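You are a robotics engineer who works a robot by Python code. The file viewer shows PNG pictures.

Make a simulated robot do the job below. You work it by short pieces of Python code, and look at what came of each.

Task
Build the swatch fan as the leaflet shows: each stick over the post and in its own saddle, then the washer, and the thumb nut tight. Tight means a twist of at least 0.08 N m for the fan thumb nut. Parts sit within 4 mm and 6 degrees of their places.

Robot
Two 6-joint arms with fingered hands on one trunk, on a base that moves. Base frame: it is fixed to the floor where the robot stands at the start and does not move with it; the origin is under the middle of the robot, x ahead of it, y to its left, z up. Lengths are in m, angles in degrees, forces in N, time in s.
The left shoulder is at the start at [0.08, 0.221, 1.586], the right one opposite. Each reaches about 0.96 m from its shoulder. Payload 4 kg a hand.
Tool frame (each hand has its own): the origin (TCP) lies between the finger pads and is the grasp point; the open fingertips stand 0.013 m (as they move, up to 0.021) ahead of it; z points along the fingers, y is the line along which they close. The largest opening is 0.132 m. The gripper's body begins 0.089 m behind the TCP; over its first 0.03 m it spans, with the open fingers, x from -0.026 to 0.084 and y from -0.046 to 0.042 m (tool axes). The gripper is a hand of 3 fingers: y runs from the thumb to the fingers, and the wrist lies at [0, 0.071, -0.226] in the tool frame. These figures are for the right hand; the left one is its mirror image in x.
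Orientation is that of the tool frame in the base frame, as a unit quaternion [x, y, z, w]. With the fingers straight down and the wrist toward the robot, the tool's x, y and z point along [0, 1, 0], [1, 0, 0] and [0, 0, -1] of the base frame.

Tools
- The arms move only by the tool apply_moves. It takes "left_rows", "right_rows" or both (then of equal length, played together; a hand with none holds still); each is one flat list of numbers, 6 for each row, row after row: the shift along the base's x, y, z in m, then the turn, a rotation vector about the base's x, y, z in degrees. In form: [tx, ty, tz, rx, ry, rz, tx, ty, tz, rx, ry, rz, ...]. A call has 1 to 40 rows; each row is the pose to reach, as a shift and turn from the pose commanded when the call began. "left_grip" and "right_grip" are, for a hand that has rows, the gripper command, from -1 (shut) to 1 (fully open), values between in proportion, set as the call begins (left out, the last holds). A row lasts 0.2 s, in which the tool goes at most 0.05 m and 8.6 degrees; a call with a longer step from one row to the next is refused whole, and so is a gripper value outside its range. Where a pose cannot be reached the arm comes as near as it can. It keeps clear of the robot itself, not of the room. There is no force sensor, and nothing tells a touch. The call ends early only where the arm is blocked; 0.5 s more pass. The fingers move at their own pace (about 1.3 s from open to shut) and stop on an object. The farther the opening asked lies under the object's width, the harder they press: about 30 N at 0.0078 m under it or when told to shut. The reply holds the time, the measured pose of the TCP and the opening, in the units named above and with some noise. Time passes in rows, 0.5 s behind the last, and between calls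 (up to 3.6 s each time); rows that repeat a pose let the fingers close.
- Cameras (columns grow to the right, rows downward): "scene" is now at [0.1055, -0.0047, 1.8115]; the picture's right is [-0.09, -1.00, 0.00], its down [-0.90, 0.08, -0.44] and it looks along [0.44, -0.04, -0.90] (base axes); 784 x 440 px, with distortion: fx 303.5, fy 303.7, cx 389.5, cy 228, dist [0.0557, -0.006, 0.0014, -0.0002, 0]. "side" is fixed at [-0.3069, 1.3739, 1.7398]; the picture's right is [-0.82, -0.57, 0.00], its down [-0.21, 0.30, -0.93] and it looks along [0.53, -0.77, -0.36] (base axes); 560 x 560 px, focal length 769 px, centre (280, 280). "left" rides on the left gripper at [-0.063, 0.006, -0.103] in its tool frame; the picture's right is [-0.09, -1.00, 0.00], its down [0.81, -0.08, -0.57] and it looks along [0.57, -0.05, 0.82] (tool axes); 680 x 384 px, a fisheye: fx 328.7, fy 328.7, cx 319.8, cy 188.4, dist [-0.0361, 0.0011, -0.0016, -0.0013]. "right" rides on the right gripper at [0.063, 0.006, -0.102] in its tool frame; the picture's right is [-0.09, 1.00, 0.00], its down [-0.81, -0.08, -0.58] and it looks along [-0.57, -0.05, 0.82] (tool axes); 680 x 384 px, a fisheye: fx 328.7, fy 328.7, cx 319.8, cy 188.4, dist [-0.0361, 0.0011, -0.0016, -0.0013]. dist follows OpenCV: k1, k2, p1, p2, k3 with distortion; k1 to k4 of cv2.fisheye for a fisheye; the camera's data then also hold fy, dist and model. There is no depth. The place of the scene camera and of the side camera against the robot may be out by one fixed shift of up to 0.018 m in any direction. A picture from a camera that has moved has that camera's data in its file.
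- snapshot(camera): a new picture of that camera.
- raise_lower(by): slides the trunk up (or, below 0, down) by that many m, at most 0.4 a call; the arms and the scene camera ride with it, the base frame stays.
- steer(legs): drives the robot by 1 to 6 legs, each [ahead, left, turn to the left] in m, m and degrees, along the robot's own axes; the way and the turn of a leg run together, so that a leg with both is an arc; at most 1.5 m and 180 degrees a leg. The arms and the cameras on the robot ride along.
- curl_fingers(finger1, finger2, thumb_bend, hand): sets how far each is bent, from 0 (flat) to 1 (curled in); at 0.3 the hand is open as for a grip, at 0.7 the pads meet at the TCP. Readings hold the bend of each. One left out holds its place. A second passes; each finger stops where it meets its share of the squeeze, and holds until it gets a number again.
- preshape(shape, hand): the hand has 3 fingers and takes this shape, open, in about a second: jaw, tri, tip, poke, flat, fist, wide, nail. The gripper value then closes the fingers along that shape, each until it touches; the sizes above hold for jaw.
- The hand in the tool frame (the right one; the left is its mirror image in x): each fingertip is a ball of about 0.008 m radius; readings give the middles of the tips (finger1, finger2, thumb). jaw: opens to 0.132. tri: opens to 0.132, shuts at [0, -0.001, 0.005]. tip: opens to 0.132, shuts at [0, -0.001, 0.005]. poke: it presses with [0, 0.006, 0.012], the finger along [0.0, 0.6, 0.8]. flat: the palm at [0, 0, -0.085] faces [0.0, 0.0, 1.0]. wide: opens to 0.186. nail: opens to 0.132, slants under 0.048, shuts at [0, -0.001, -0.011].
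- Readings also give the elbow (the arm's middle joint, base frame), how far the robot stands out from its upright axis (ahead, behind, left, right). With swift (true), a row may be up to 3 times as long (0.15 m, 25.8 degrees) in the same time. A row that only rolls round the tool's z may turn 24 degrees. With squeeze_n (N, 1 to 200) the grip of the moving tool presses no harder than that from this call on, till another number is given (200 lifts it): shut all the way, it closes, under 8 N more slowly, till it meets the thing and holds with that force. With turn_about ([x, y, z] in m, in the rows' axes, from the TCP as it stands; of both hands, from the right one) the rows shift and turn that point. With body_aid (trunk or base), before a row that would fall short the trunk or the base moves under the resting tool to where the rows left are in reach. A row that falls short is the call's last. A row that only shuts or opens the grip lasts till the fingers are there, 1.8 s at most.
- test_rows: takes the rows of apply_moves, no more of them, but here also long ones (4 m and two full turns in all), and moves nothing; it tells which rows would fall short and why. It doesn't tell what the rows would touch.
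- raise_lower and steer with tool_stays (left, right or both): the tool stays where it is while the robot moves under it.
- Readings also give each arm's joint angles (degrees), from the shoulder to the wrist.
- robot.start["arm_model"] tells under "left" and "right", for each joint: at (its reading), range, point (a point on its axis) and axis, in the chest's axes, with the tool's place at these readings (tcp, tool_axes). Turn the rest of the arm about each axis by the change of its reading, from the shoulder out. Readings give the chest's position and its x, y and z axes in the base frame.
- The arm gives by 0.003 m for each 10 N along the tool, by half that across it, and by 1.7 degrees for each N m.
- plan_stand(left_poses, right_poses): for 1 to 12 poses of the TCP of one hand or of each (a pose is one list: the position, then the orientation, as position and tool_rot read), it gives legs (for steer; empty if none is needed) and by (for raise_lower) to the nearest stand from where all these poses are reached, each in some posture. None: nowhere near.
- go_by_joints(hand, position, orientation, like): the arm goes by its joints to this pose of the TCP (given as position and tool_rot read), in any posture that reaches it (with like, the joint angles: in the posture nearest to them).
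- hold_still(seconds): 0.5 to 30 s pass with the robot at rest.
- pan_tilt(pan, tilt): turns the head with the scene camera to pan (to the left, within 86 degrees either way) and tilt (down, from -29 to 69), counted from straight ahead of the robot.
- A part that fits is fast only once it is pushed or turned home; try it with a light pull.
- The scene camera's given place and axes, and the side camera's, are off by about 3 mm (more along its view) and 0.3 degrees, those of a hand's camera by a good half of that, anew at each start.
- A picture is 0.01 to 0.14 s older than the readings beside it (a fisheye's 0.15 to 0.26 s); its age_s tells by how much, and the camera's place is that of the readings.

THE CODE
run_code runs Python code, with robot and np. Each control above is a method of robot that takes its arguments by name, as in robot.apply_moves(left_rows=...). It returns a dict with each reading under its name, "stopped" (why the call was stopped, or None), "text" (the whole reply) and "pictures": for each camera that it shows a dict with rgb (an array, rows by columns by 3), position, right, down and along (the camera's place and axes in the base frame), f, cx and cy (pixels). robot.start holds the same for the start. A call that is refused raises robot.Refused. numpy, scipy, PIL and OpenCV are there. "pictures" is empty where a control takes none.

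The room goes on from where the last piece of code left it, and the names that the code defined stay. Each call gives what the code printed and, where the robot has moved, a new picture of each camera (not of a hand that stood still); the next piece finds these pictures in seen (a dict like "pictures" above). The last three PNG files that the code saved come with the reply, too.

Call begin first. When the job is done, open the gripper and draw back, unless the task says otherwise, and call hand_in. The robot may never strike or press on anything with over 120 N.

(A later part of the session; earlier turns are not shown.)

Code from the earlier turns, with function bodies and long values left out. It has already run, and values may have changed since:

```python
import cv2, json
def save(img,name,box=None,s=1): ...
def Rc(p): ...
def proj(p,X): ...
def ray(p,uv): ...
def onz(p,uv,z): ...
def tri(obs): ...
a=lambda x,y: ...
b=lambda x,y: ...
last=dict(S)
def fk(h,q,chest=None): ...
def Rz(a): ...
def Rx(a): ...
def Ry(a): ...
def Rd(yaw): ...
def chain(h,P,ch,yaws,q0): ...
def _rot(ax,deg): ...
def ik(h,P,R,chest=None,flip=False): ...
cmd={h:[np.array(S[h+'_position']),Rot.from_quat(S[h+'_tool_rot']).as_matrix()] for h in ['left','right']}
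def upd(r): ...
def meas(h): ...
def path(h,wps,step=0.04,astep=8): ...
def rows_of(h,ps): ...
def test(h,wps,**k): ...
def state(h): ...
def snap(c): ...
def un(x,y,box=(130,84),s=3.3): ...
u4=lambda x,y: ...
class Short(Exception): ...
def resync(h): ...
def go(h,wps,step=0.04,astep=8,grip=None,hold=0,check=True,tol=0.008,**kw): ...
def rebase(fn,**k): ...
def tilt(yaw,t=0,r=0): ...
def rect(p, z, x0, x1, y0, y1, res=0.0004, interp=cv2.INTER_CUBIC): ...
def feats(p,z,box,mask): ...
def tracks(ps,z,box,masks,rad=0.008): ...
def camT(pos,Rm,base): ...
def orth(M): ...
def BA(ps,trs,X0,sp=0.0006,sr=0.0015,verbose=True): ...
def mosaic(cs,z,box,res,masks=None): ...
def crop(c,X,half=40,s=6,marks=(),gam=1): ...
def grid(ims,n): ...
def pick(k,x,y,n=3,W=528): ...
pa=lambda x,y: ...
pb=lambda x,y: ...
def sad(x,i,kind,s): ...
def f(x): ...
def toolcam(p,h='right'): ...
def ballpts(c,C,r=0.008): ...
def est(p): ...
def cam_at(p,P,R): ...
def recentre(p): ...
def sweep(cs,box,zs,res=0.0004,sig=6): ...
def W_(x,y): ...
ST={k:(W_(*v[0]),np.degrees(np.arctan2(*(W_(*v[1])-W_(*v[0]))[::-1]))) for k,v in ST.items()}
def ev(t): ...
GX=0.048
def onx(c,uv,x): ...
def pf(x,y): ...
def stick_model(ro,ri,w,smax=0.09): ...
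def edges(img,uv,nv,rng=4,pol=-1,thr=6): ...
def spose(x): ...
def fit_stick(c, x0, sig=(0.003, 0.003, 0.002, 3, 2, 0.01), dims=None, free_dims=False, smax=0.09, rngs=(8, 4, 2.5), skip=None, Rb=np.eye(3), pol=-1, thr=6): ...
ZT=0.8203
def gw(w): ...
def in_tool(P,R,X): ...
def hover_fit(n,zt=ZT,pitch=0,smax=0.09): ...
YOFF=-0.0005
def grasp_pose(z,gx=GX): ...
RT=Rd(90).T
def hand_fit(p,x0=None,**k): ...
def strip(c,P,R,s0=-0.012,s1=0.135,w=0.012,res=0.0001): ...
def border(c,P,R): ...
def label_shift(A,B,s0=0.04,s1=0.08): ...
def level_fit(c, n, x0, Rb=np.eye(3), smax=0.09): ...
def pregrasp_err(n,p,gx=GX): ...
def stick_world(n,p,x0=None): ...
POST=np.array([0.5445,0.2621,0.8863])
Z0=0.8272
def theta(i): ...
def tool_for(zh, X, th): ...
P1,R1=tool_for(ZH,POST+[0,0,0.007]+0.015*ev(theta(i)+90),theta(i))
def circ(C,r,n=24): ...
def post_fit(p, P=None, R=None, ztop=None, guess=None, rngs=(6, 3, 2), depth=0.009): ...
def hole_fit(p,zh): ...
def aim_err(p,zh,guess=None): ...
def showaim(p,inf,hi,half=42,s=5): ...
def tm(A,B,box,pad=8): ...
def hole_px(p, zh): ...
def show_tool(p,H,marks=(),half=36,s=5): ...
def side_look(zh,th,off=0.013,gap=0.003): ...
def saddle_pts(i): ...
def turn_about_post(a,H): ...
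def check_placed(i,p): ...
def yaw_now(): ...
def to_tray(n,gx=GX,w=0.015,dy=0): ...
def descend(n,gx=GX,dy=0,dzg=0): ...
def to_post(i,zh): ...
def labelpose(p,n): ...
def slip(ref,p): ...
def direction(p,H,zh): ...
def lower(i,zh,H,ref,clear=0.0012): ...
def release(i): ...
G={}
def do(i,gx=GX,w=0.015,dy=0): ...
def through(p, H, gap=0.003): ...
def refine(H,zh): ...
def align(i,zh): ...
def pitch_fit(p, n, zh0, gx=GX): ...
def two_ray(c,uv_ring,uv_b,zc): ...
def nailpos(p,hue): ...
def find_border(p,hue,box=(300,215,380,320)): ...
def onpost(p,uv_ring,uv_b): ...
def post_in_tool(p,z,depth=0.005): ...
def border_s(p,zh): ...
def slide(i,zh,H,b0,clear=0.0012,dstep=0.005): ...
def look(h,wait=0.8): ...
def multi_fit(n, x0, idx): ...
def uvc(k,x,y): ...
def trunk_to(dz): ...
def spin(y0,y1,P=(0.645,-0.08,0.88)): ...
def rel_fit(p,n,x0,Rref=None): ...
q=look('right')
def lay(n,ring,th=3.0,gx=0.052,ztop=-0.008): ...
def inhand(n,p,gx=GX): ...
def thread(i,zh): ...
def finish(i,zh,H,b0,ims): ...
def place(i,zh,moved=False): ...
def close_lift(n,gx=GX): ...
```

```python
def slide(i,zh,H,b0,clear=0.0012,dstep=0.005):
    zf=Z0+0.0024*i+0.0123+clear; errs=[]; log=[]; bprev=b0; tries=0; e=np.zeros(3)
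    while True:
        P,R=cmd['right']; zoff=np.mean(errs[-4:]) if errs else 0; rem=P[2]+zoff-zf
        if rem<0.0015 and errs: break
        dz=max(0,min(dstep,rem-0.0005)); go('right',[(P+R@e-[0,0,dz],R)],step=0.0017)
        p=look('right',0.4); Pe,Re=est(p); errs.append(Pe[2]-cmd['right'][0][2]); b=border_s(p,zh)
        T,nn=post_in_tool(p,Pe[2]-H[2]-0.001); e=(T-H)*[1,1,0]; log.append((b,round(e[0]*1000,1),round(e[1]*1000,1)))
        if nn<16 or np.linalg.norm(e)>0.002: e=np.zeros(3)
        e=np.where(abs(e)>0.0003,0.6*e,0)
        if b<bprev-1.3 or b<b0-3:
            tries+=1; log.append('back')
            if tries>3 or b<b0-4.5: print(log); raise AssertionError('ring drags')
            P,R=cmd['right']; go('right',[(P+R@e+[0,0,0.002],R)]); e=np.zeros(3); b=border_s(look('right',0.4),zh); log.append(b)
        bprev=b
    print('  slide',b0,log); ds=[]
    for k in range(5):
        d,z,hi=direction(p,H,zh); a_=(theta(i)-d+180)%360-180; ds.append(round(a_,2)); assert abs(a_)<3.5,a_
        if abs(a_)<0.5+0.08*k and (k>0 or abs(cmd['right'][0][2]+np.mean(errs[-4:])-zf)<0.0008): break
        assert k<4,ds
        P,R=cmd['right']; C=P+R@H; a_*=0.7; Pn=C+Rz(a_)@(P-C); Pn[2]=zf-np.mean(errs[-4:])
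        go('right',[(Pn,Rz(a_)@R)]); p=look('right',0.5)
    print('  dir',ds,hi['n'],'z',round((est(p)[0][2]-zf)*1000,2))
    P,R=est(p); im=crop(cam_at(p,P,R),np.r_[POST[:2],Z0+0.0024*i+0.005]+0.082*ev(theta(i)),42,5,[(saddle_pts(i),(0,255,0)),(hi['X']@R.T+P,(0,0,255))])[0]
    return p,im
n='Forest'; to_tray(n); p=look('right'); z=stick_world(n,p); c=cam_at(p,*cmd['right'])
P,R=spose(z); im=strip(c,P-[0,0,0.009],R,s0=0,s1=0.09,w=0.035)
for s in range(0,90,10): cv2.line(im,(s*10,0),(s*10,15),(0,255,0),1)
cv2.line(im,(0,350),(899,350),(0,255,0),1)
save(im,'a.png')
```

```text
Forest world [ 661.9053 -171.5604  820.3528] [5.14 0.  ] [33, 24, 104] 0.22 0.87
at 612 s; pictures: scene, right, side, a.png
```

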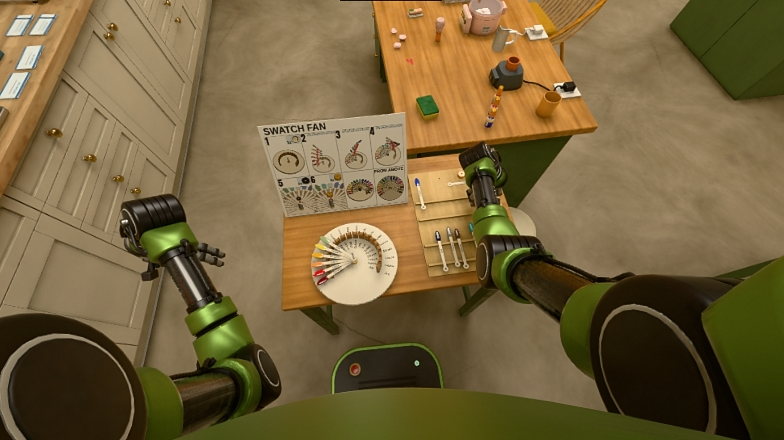

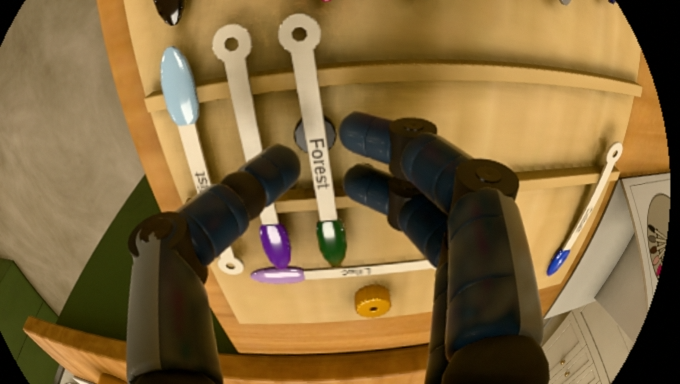

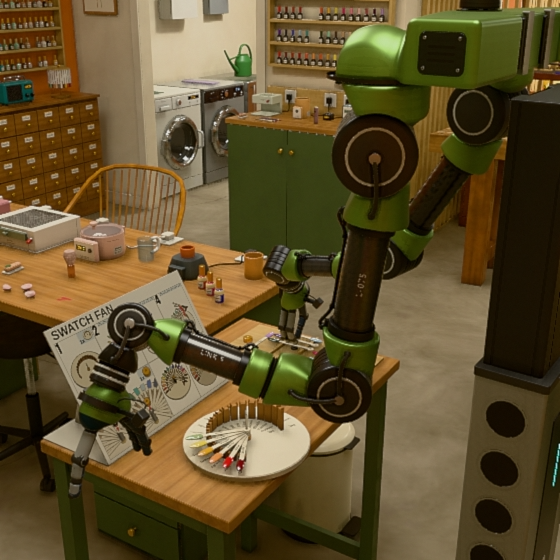

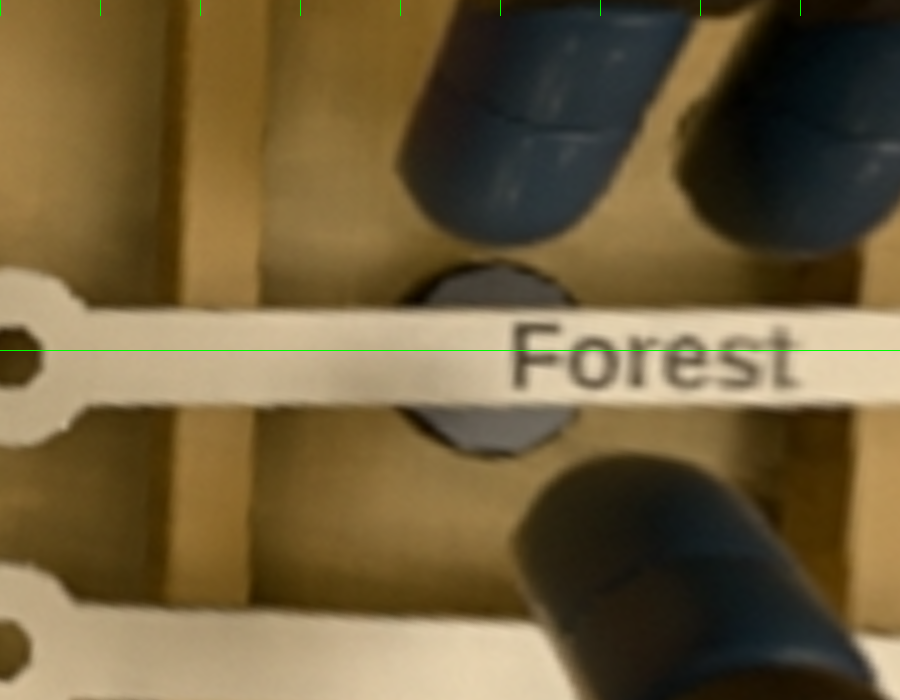

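```python
ST[n]=(z[:2],z[3]); gx=0.051
G['pre']=descend(n,gx,0.001); zh,pl=close_lift(n,gx); G['zh']=zh; place(6,zh)
```

```text
Forest world [ 661.9149 -171.5512  820.4681] [5.13 0.  ] [34, 24, 105] 0.22 0.87
Forest world [ 662.6297 -172.3234  820.095 ] [5.06 0.  ] [30, 23, 105] 0.29 0.85
  corr [-0.   -0.21 -2.18]
Forest world [ 662.5895 -172.2431  820.4702] [5.16 0.  ] [30, 23, 103] 0.31 0.85
  corr [-0.29 -0.02  0.03]
in hand [51.11  0.8   1.42] -1.81 [33, 21, 89] 0.8 w 0.0057 border 93.4
post [544.61 261.55] 31 / 31 hole [50.81  2.39] 21 2.92 z err -0.54
  hole [ 0.2 -1.5] 21 err [-0.4  1.4] 51.0 13
  hole [-0.1 -0.2] 19 err [0.2 0.7] 58.5 16
  hole [-0.1 -0.2] 18 err [-0.6 -0.1] 54.5 21
  hole [-0.1 -0.2] 21 err [0.  0.4] 58.3 17
  thread 94.6 [94.6, 92.7]
  hole [-0.7 -0.3] 17 err [0.7 0.6] 60.2 16
  hole [0.3 1.7] 21 err [ 0.3 -1. ] 55.2 13
  hole [-0.1  0. ] 16 err [-0.4 -0.3] 54.9 20
  thread 95.3 [93.1]
  hole [ 0. -2.] 21 err [-0.9  0.9] 48.3 12
  hole [-0.2  0.1] 18 err [0.6 0.7] 63.7 16
  hole [-0.2 -0.5] 19 err [0.  0.2] 64.3 18
  thread 94.3 [92.7, 93.1, 93.0]
  slide 94.3 [(92.8, 0.1, 1.3), 'back', 94.1, (93.7, -0.2, -0.0), (93.2, -0.5, -0.3), (94.6, 0.7, -0.2), (93.8, 0.6, -0.4), (94.1, -0.3, -0.1)]
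  dir [-0.31] [29, 12, 47] z 0.04
placed Forest (0.00055500434, 0.8513558506965637)
at 667 s; pictures: scene, right, side, a.png
```

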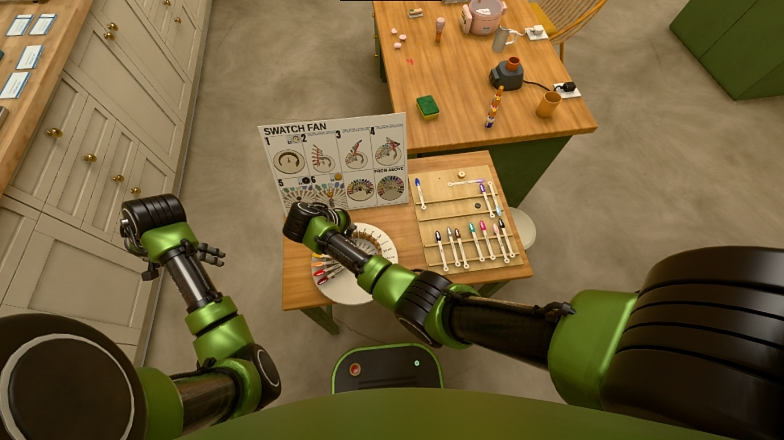

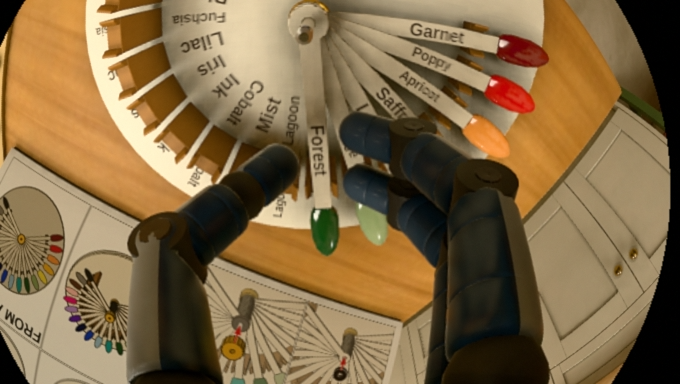

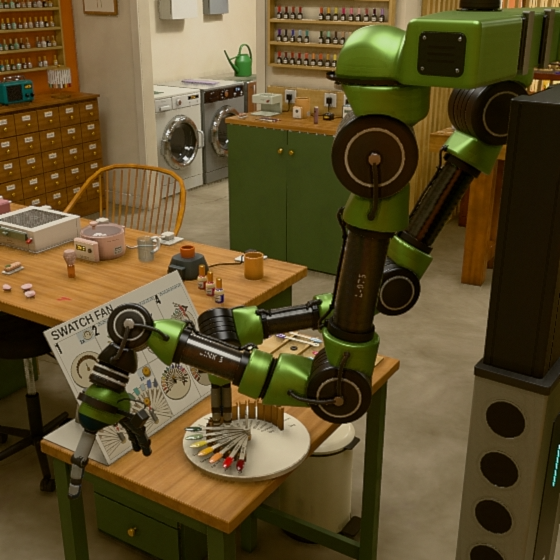

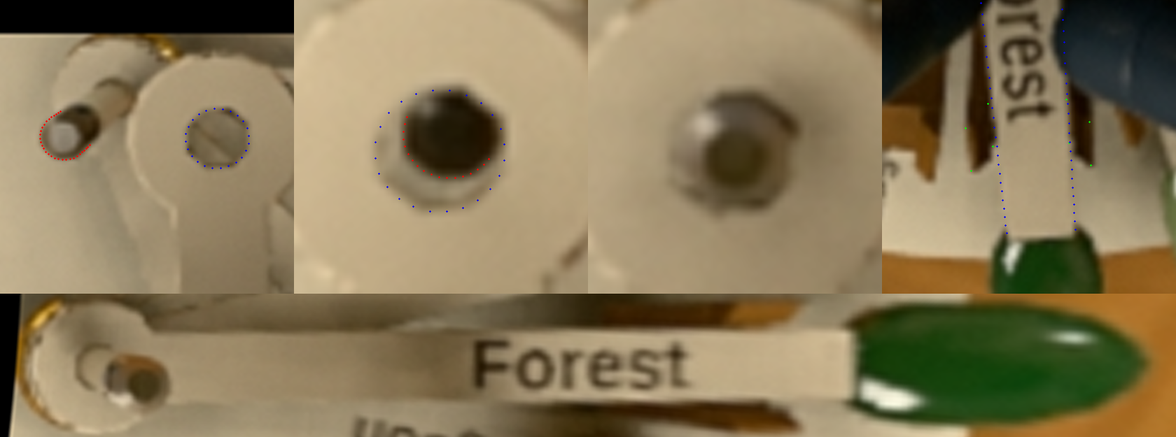

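```python
for dz in (-0.08,-0.05,-0.02,0): print(dz,[int(ik('right',tool_for(zh,POST+[0,0,0.028]+0.013*ev(theta(i)+90),theta(i))[0],Rd(theta(i)+90),np.array([0.113,0.192,1.585+dz]))[1]) for i in range(7,18)],[int(ik('right',tool_for(zh,[*POST[:2],Z0+0.0024*i+0.012],theta(i))[0],Rd(theta(i)+90),np.array([0.113,0.192,1.585+dz]))[1]) for i in range(7,18)])
do(7)
```

```text
-0.08 [10, 4, 0, -5, -9, -12, -14, -14, -11, -7, -1] [20, 14, 8, 3, -1, -4, -7, -7, -6, -2, 3]
-0.05 [15, 9, 4, 0, -3, -6, -8, -8, -7, -3, 2] [26, 20, 16, 11, 6, 2, 0, -1, 0, 2, 7]
-0.02 [20, 15, 11, 7, 3, 0, -1, -2, -1, 1, 6] [19, -50, -50, -50, 10, 11, 7, 5, 5, 7, 12]
0 [24, 20, 17, 13, 10, 6, 3, 1, 2, 5, 10] [-51, -51, -51, -51, -51, -50, 15, 10, 9, 11, 16]
Lagoon world [ 514.9885 -133.0624  820.8357] [4.18 0.  ] [35, 24, 106] 0.21 0.79
Lagoon world [ 514.6422 -133.4487  820.7792] [4.1 0. ] [32, 24, 105] 0.29 0.73
  corr [ 0.48 -0.01 -0.66]
Lagoon world [ 514.1303 -132.9209  820.5433] [4.2 0. ] [33, 23, 104] 0.3 0.75
  corr [-0.09 -0.32 -0.24]
in hand [47.95  0.41  1.36] -0.76 [33, 23, 88] 0.69 w 0.006 border 94.1
post [545.16 261.76] 31 / 31 hole [47.65  0.96] 24 2.99 z err -1.22
  hole [-0.1  0.1] 17 err [-0.5 -0.1] 52.6 20
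  hole [-0.1  0.2] 19 err [-0.6 -0.2] 52.4 20
  hole [0.3 0.3] 16 err [-0.3 -0.1] 59.7 20
  thread 93.5 [93.5, 93.5, 93.6]
  slide 93.5 [(93.5, -0.1, 0.4), (93.4, -0.3, -0.5), (93.4, -0.5, -0.6), (93.0, 0.1, -0.3), (91.8, -0.1, -0.2)]
  dir [0.47] [23, 11, 41] z 1.87
placed Lagoon (0.00057147886, 0.7668135762214661)
at 706 s; pictures: scene, right, side, a.png
```

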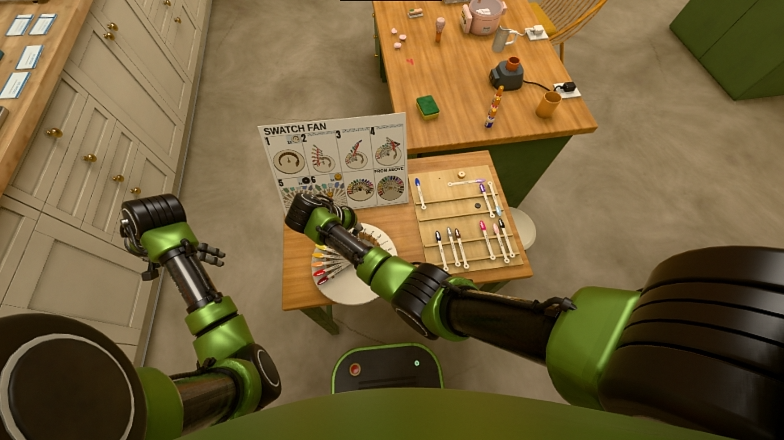

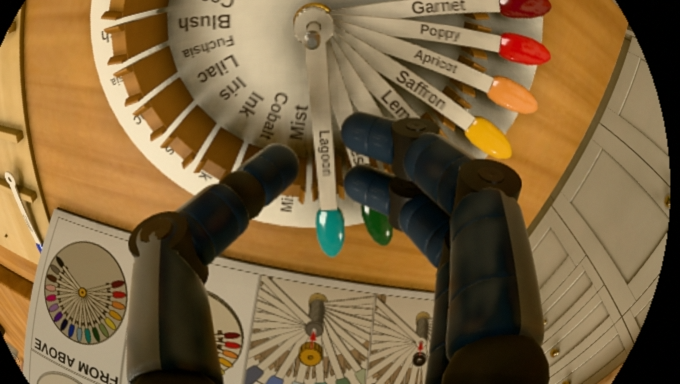

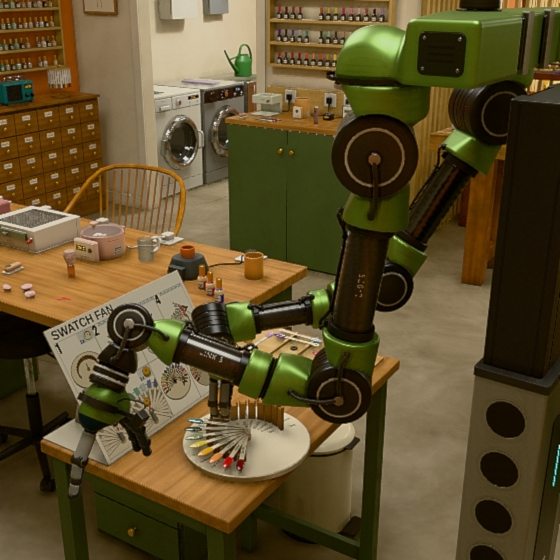

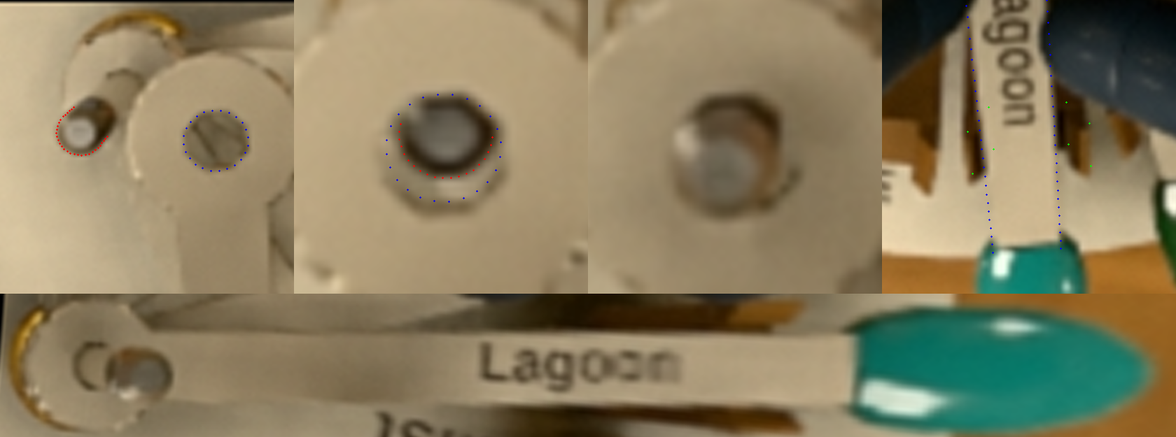

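```python
n='Mist'; gx=0.068
P,R=cmd['right']; Pg=np.r_[ST[n][0],ZT+0.002]+gx*ev(ST[n][1]); Rg=Rd(ST[n][1]+270)
go('right',[([*P[:2],0.912],R),([0.57,0.10,0.912],Rd(105)),([0.66,-0.15,0.87],Rg)],grip=gw(0.015))
trunk_to(-0.14)
go('right',[(Pg+[0,0,0.035],Rg),(Pg+[0,0,0.02],Rg)])
p=look('right'); z=stick_world(n,p); c=cam_at(p,*cmd['right'])
def ruler(c,z,dz=0.0025,w=0.035):
    P,R=spose(z); im=strip(c,P-[0,0,dz],R,s0=-0.01,s1=0.135,w=w)
    for s in range(0,135,10): cv2.line(im,(s*10+100,0),(s*10+100,25),(0,255,0),1); cv2.putText(im,str(s),(s*10+103,22),0,0.6,(0,255,0))
    return im
save(ruler(c,z),'a.png',None,0.8)
```

```text
trunk -0.14 [-0.8  0.2 -0.1]
Mist world [ 790.9712 -224.7563  821.6053] [-178.82    0.  ] [34, 24, 106] 0.26 0.75
at 715 s; pictures: scene, right, left, side, a.png
```

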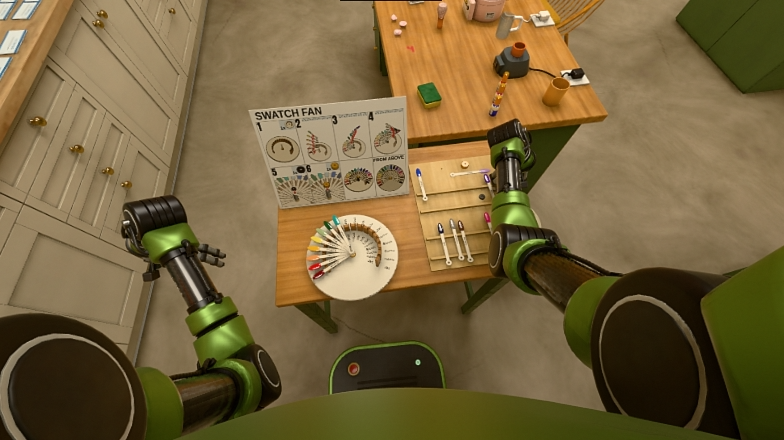

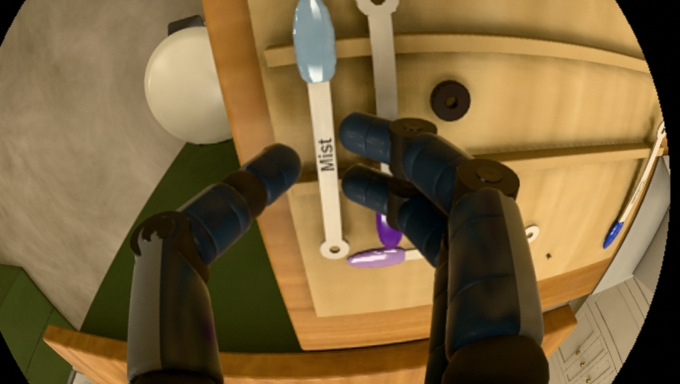

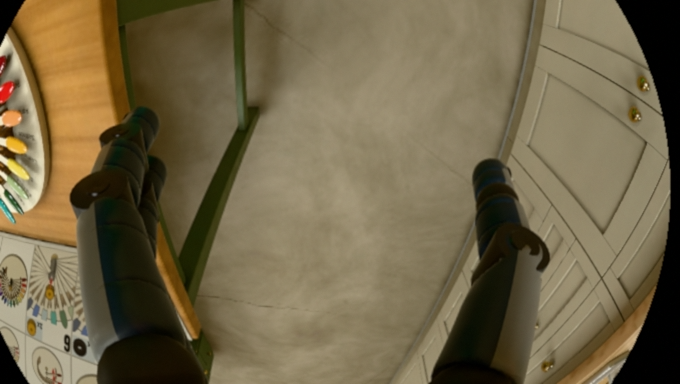

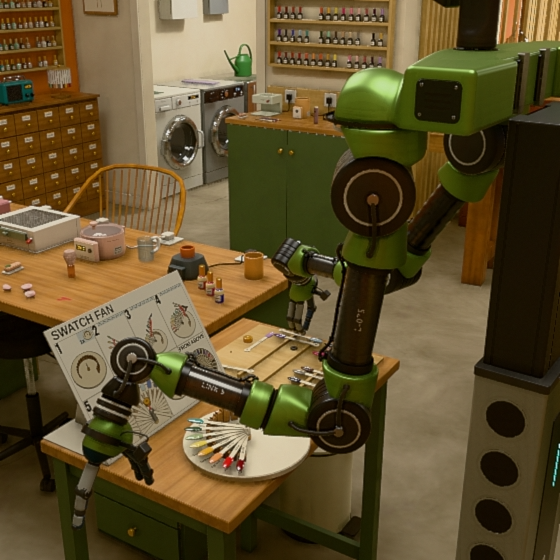

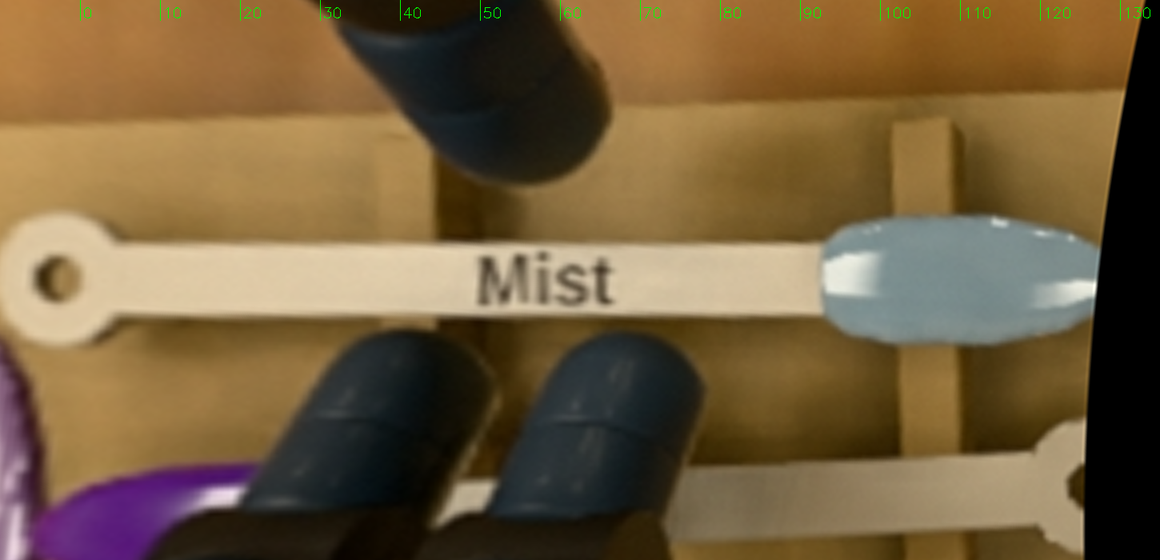

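```python
ST[n]=(z[:2],z[3]); gx=0.068
def shove(z,s,side,dist,Rg,gapc=0.0127,use='fingers'):
    # side: world unit vector from this stick toward its neighbour
    go('right',[tuple(cmd['right'])],grip=gw(0.034),hold=4); p=look('right'); tips=p['tips']
    yt=tips[:2,1].mean() if use=='fingers' else tips[2,1]
    P,R=spose(z); F=P+s*R[:,0]+gapc*side; Pt=F-Rg[:,1]*yt; Pt[2]=0.8286 if use=='fingers' else 0.8276
    go('right',[(Pt+[0,0,0.008],Rg)],step=0.005); recentre(look('right'))
    go('right',[(Pt,Rg)],step=0.002); q0=look('right',0.5)
    go('right',[(Pt+side*dist,Rg)],step=0.002); q1=look('right',0.5)
    go('right',[(Pt+side*(dist-0.002),Rg),(Pt+side*(dist-0.002)+[0,0,0.018],Rg)],step=0.005)
    return q0,q1
Rg=Rd(z[3]+270); q0,q1=shove(z,0.073,Rg[:,1],0.012,Rg)
save(np.hstack([q['rgb'][0:300,220:520] for q in (q0,q1)]),'a.png',None,2)
```

```text
at 726 s; pictures: scene, right, side, a.png
```

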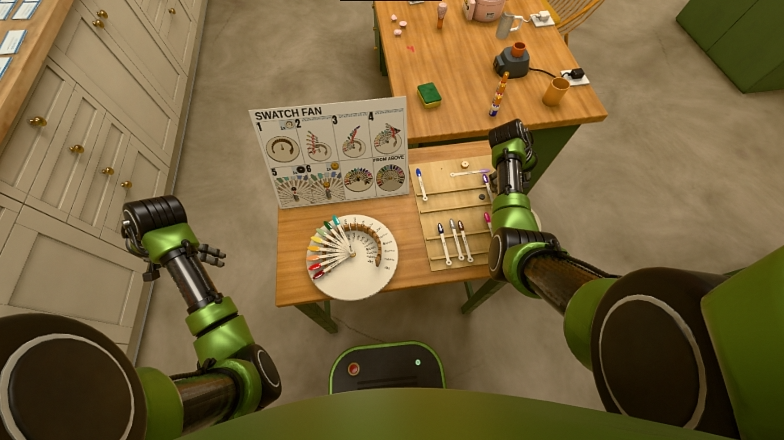

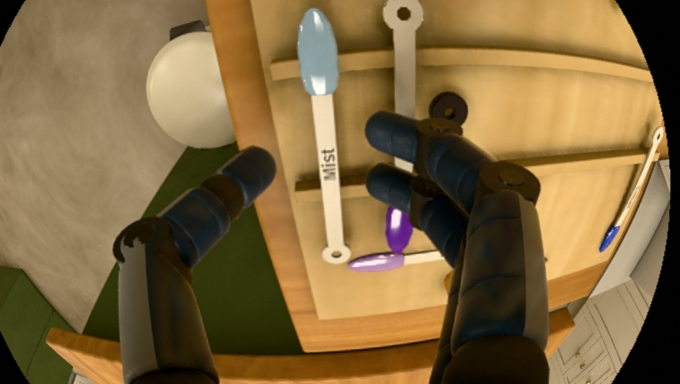

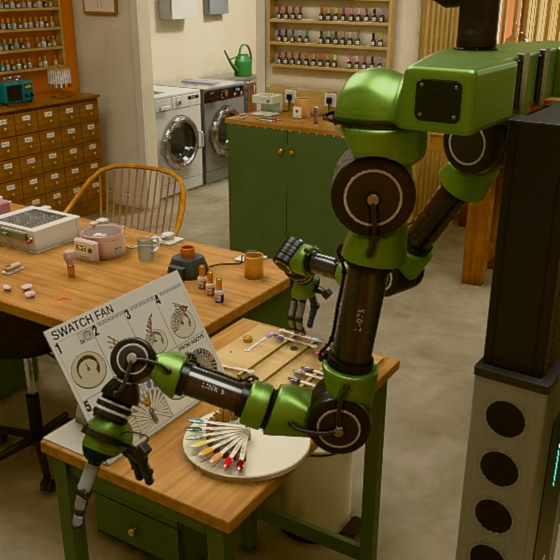

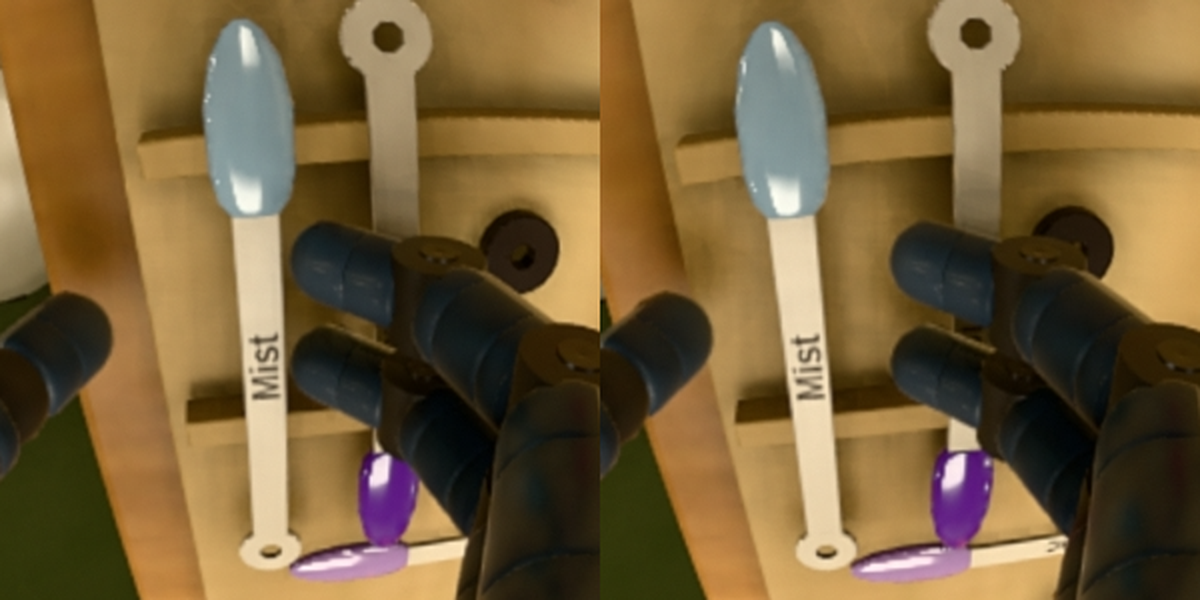

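```python
gx=0.067; ST['Iris']=(ST['Iris'][0]+[0,0.009],3.0)
go('right',[tuple(cmd['right'])],grip=gw(0.015),hold=4)
p=look('right'); z=stick_world(n,p); P,R=spose(z); Rg=Rd(z[3]+270); Pg=P+gx*R[:,0]-YOFF*Rg[:,1]; Pg[2]=0.8228
go('right',[(Pg+[0,0,0.018],Rg),(Pg+[0,0,0.004],Rg)],step=0.005); errs=[]
for dz in (0.004,0.002,0.001):
    go('right',[(Pg+[0,0,dz],Rg)]); p=look('right',0.5); P,R=est(p); errs.append(P[2]-Pg[2]-dz); zz,inf=level_fit(cam_at(p,P,R),n,z[:6]); print(errs[-1]*1000,R.T@(zz[:3]-P)*1000,zz[2])
go('right',[(Pg-[0,0,np.mean(errs)],Rg)]); pre=look('right',0.5); P,R=est(pre); zz,inf=level_fit(cam_at(pre,P,R),n,z[:6]); print(P[2],R.T@(zz[:3]-P)*1000)
go('right',[tuple(cmd['right'])],grip=-1,squeeze_n=5,hold=8)
go('right',[(cmd['right'][0]+[0,0,0.008],cmd['right'][1])],step=0.003); pl=look('right',1.2)
zh,inf=level_fit(toolcam(pl),n,[-gx,0,0.0013,180,0,0],RT); print(zh[:4],inf['q'],inf['n'],last['right_gripper_width'])
save(np.hstack([q['rgb'][0:300,230:410] for q in (pre,pl)]),'a.png',None,2.2)
```

```text
Mist world [ 790.2149 -225.3022  820.3104] [-178.81    0.  ] [33, 24, 106] 0.21 0.77
-0.8123438134006699 [-67.2884  -0.2611   6.2716] 0.8197282826503088
0.10331432438926043 [-67.1456  -0.312    4.3433] 0.8206118697676305
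-0.23077549194283534 [-67.0217  -0.3384   3.4376] 0.8202135814698783
0.8233589234234973 [-67.036   -0.3977   2.6916]
[ -0.0673  -0.0026   0.003  177.7046] 0.63 [34, 24, 86] 0.0055
at 738 s; pictures: scene, right, side, a.png
```

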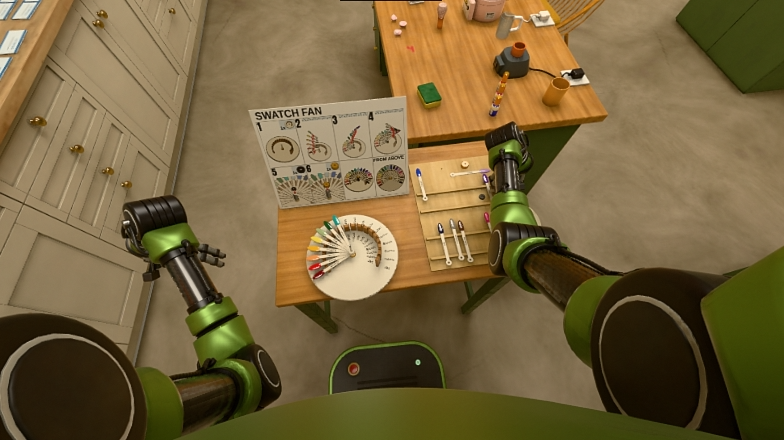

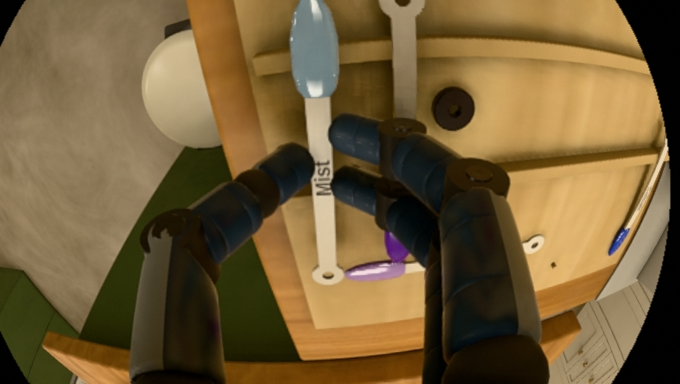

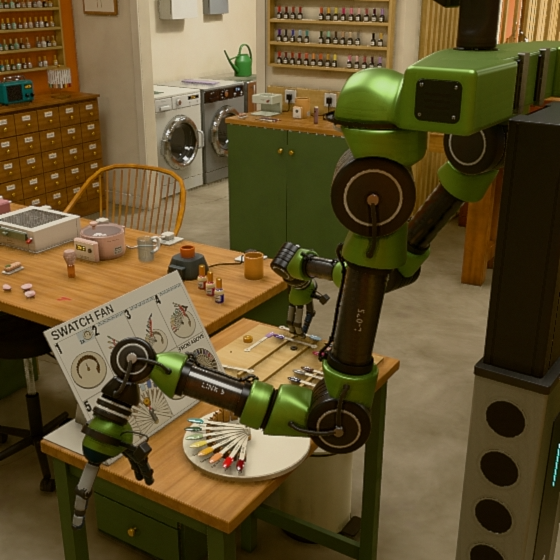

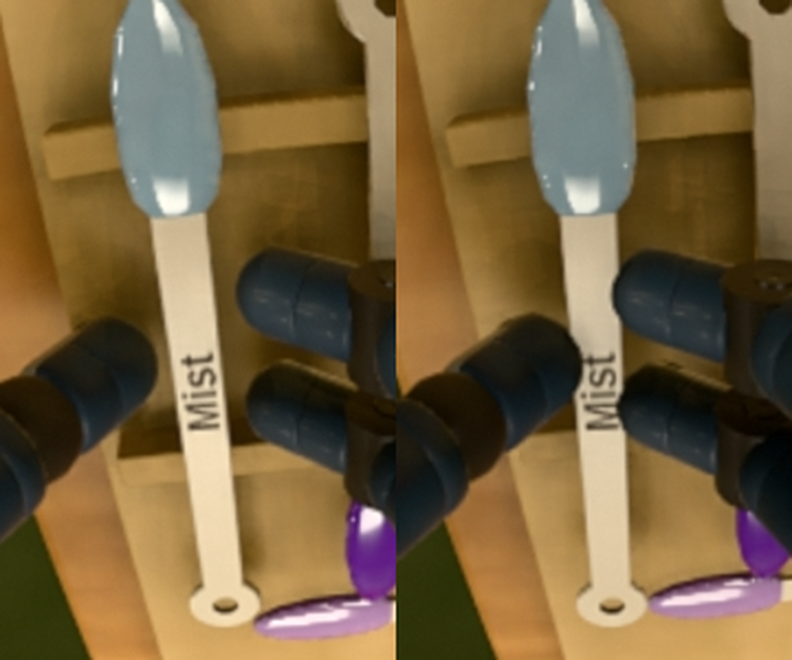

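```python
go('right',[([*cmd['right'][0][:2],0.86],cmd['right'][1]),([0.66,-0.13,0.865],Rd(91))],step=0.02)
trunk_to(-0.05); spin(91,-87,(0.62,-0.10,0.862)); trunk_to(-0.06)
go('right',[([0.67,-0.11,0.86],Rd(-87))],step=0.02); trunk_to(-0.15)
p=look('right'); recentre(p); zh,inf=level_fit(toolcam(p),n,[-gx,-0.002,0.003,178,0,0],RT); print(zh[:4],inf['q'],inf['n'])
assert inf['q']>0.45
ring=[0.6505,-0.113]; P1,R1=tool_for(zh,[*ring,ZT+0.001],3.0); print(P1)
go('right',[(P1+[0,0,0.03],R1),(P1+[0,0,0.012],R1)],step=0.01); q=look('right'); recentre(q)
c=cam_at(q,*cmd['right']); save(ruler(c,np.r_[ring,ZT,3,0,0]),'a.png',None,0.8)
```

```text
trunk -0.05 [1.1 0.2 0.5]
trunk -0.003 [ 0.5  2.2 -0.5]
trunk -0.06 [-1.1 -1.4  0.7]
trunk -0.15 [ 0.9 -0.1 -0.3]
[ -0.0866  -0.0024   0.021  179.5891] 0.18 [2, 0, 35]
Traceback (most recent call last):
  File "code99", line 6, in <module>
    assert inf['q']>0.45
           ^^^^^^^^^^^^^
AssertionError
at 763 s; pictures: scene, right, left, side
```

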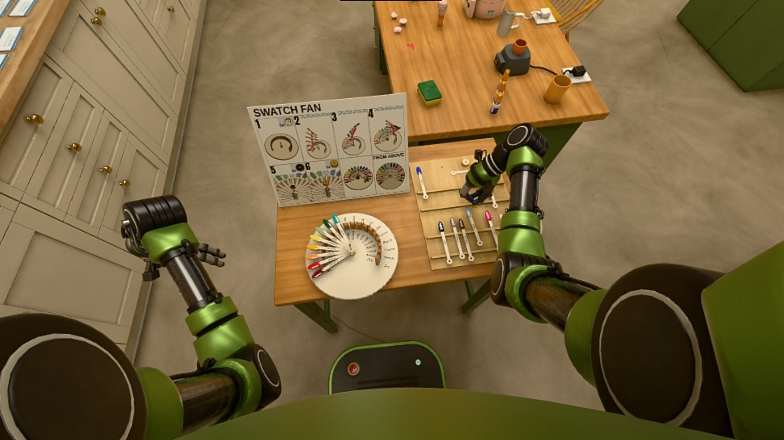

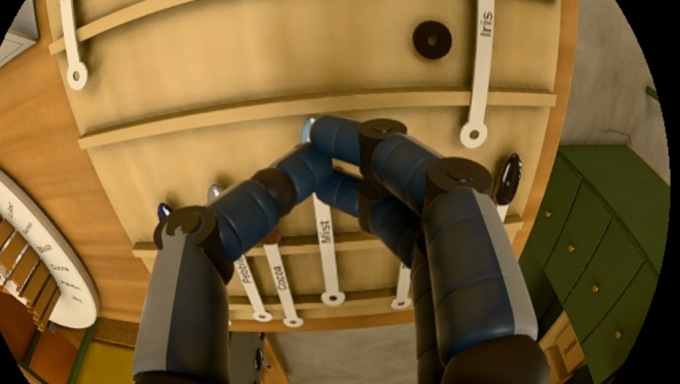

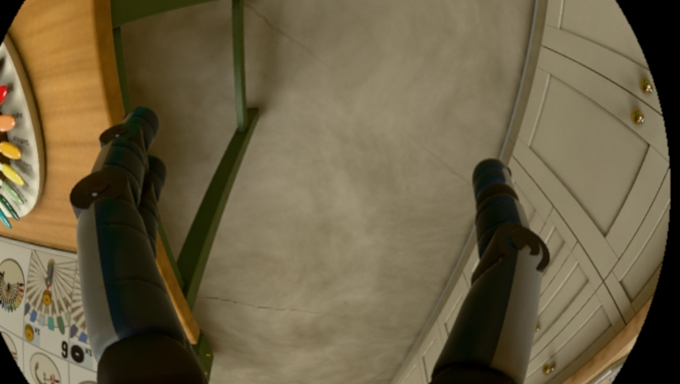

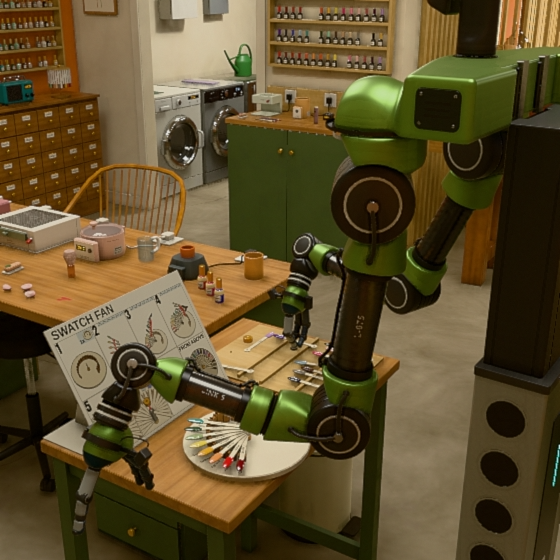

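```python
go('right',[([0.66,-0.11,0.865],Rd(-87))],grip=gw(0.03)); trunk_to(-0.06); spin(-87,93,(0.62,-0.10,0.862)); trunk_to(-0.06)
go('right',[([0.57,-0.11,0.87],Rd(93))],grip=gw(0.06))
p=look('right'); recentre(p); c=cam_at(p,*cmd['right'])
im,_=rect(c,0.8203,0.50,0.70,-0.19,-0.03,res=0.0002); save(im,'a.png')
```

```text
trunk -0.06 [-0.9  0.8  0.1]
trunk -0.003 [0.8 0.8 0.3]
Traceback (most recent call last):
  File "code100", line 2, in <module>
    go('right',[([0.66,-0.11,0.865],Rd(-87))],grip=gw(0.03)); trunk_to(-0.06); spin(-87,93,(0.62,-0.10,0.862)); trunk_to(-0.06)
                                                                               ~~~~^^^^^^^^^^^^^^^^^^^^^^^^^^^
  File "code84", line 10, in spin
    go('right',[(P,Rd(y)) for y in np.linspace(y0,y1,5)])
    ~~^^^^^^^^^^^^^^^^^^^^^^^^^^^^^^^^^^^^^^^^^^^^^^^^^^^
  File "code20", line 9, in go
    if 'every row is in reach' not in t: raise Short(t)
                                         ^^^^^^^^^^^^^^
Short: right hand would fall short: row 25 (row 25: joint 6 at its end (1 is at the shoulder); short by 0.002 m and 81.0 degrees; another posture of the arm reaches the last pose; with body_aid the robot looks for a place from which the rows are in reach)
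right fingertips at the last pose, as now bent (base frame): [[0.607, -0.078, 0.857], [0.631, -0.077, 0.856], [0.621, -0.125, 0.858]]
at 772 s; pictures: scene, right, left, side
```

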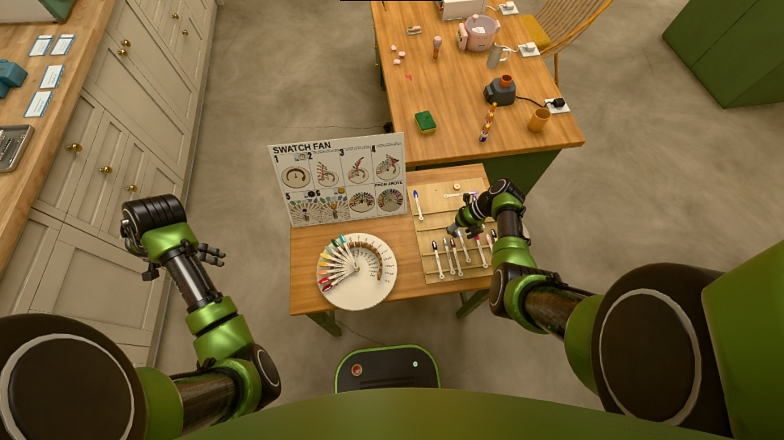

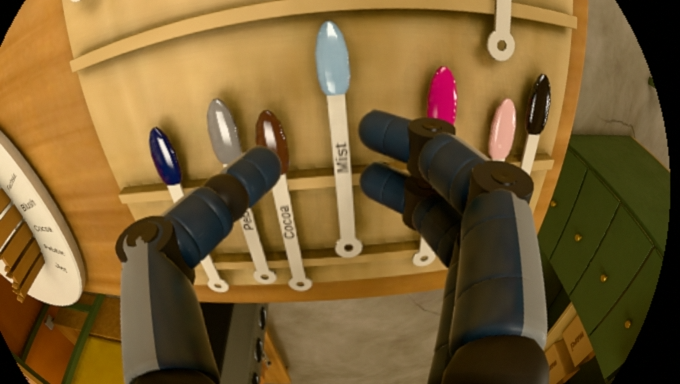

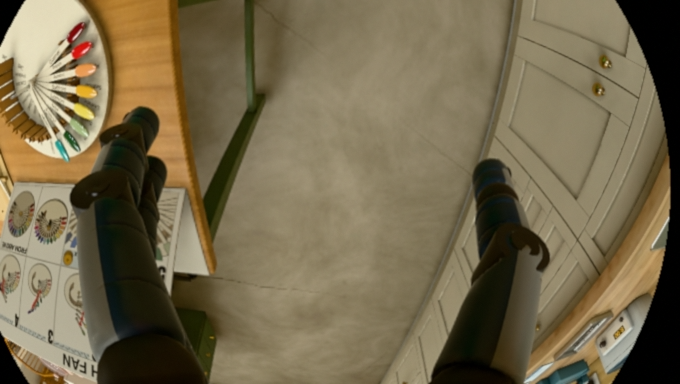

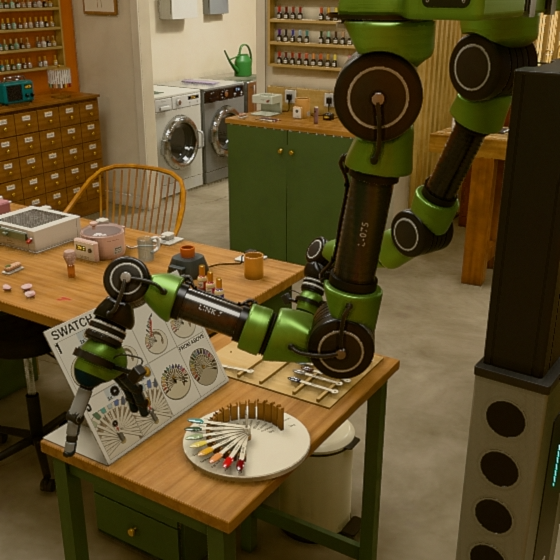

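```python
def spin(y0,y1,P=(0.645,-0.08,0.88)):
    go('right',[(P,Rd(y0))]); trunk_to(-0.003)
    ym=0.5*(y0+y1); go('right',[(P,Rd(ym))]); go('right',[(P,Rd(y1))])
p=look('right'); recentre(p); c=cam_at(p,*cmd['right']); A,B=onz(c,[(348.5,247),(336.5,94)],ZT); ST[n]=(A[:2],np.degrees(np.arctan2(*(B-A)[1::-1]))); print(ST[n],np.linalg.norm(B-A))
spin(-87,93,(0.62,-0.10,0.862)); trunk_to(-0.06)
to_tray(n,0.040); p=look('right'); z=stick_world(n,p); c=cam_at(p,*cmd['right']); save(ruler(c,z),'a.png',None,0.8)
```

```text
(array([ 0.5339, -0.1137]), 3.4632950847822066) 0.10116495434514883
trunk -0.06 [-0.1 -0.4 -0.1]
Mist world [ 541.3365 -114.6451  816.4087] [4.01 0.  ] [12, 11, 104] 0.27 0.73
at 785 s; pictures: scene, right, left, side, a.png
```

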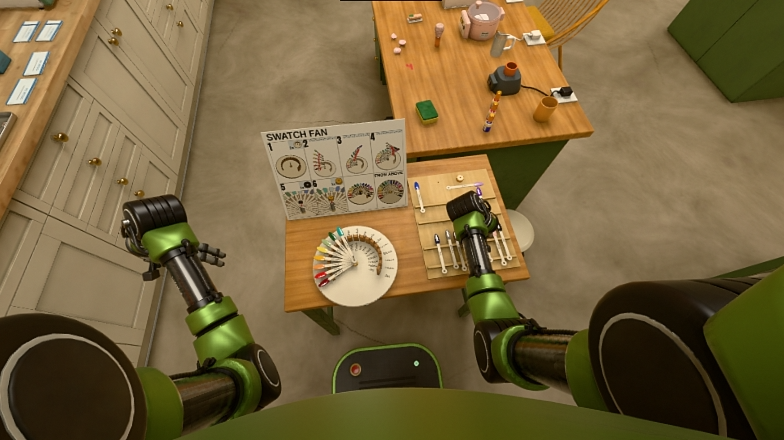

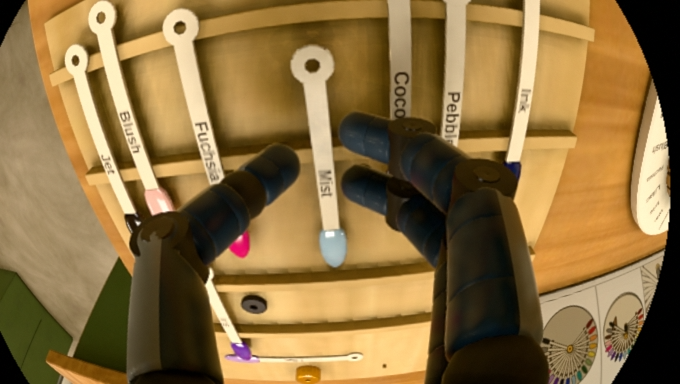

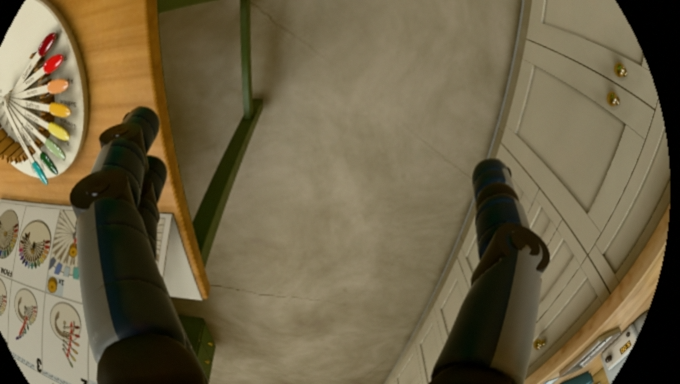

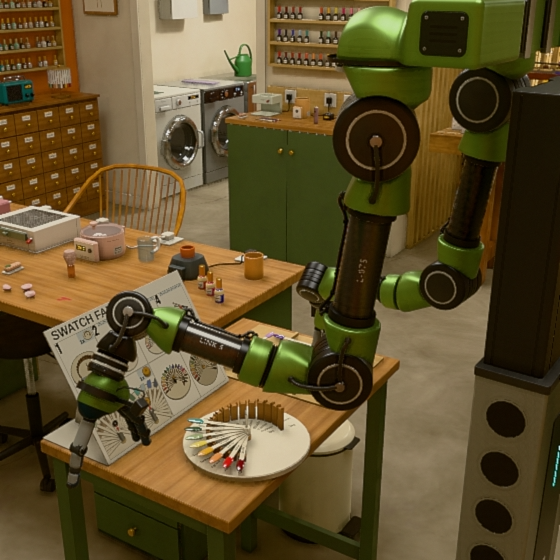

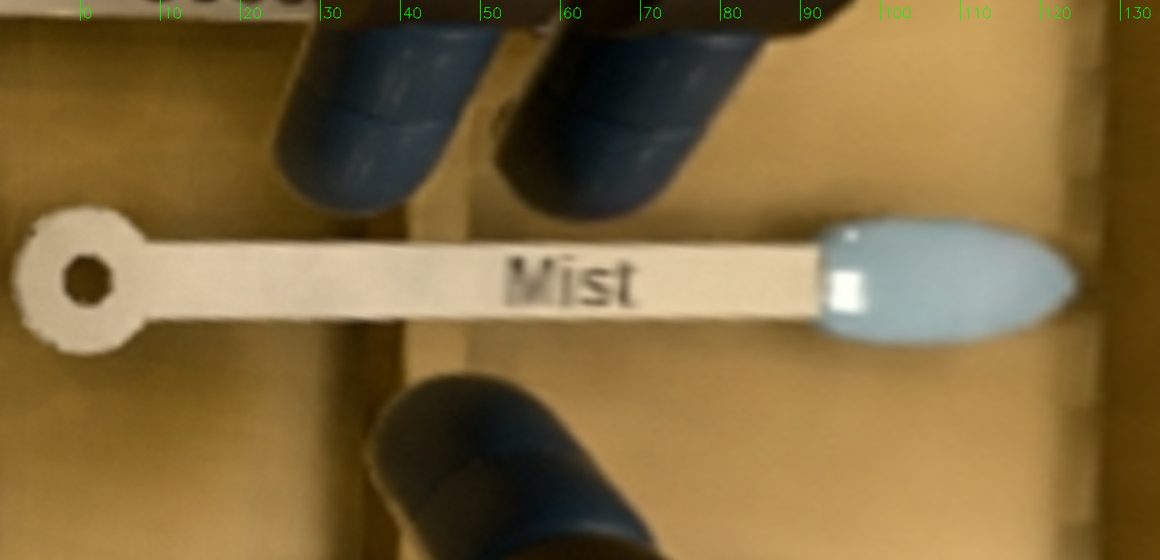

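```python
P,R=est(p); c=cam_at(p,P,R); best=[]
for pit in (5,6,7,8,9):
    x0=[*onz(c,[(312.5,65.5)],ZT+0.048*np.sin(np.radians(pit)))[0],4,pit,0]
    zz,inf=level_fit(c,n,x0); Pz,Rz_=spose(zz); print(pit,zz[:4]*[1000,1000,1000,1],inf['n'],inf['q'],'top at rail',(Pz+0.048*Rz_[:,0])[2].round(4),'border',round(border(c,Pz,Rz_)*1000,1)); best.append(zz)
print(onz(c,[(340,152),(340,141),(330,15),(330,2)],0.8178))
```

```text
5 [ 539.7267 -114.3284  824.5092    3.7317] [29, 24, 106] 0.84 top at rail 0.8203 border 93.5
6 [ 539.3211 -114.2674  826.3       3.6802] [29, 24, 106] 0.85 top at rail 0.8213 border 94.0
7 [ 538.9324 -114.2195  828.0972    3.6395] [28, 24, 106] 0.86 top at rail 0.8222 border 94.4
8 [ 538.5237 -114.1703  829.9416    3.5967] [23, 24, 105] 0.86 top at rail 0.8233 border 94.9
9 [ 538.0932 -114.1135  831.8422    3.5518] [13, 24, 95] 0.85 top at rail 0.8243 border 95.5
[[ 0.5827 -0.1034  0.8178]
 [ 0.577  -0.1034  0.8178]
 [ 0.5202 -0.1065  0.8178]
 [ 0.5147 -0.1063  0.8178]]
at 785 s; pictures: none, as the robot has not moved
```

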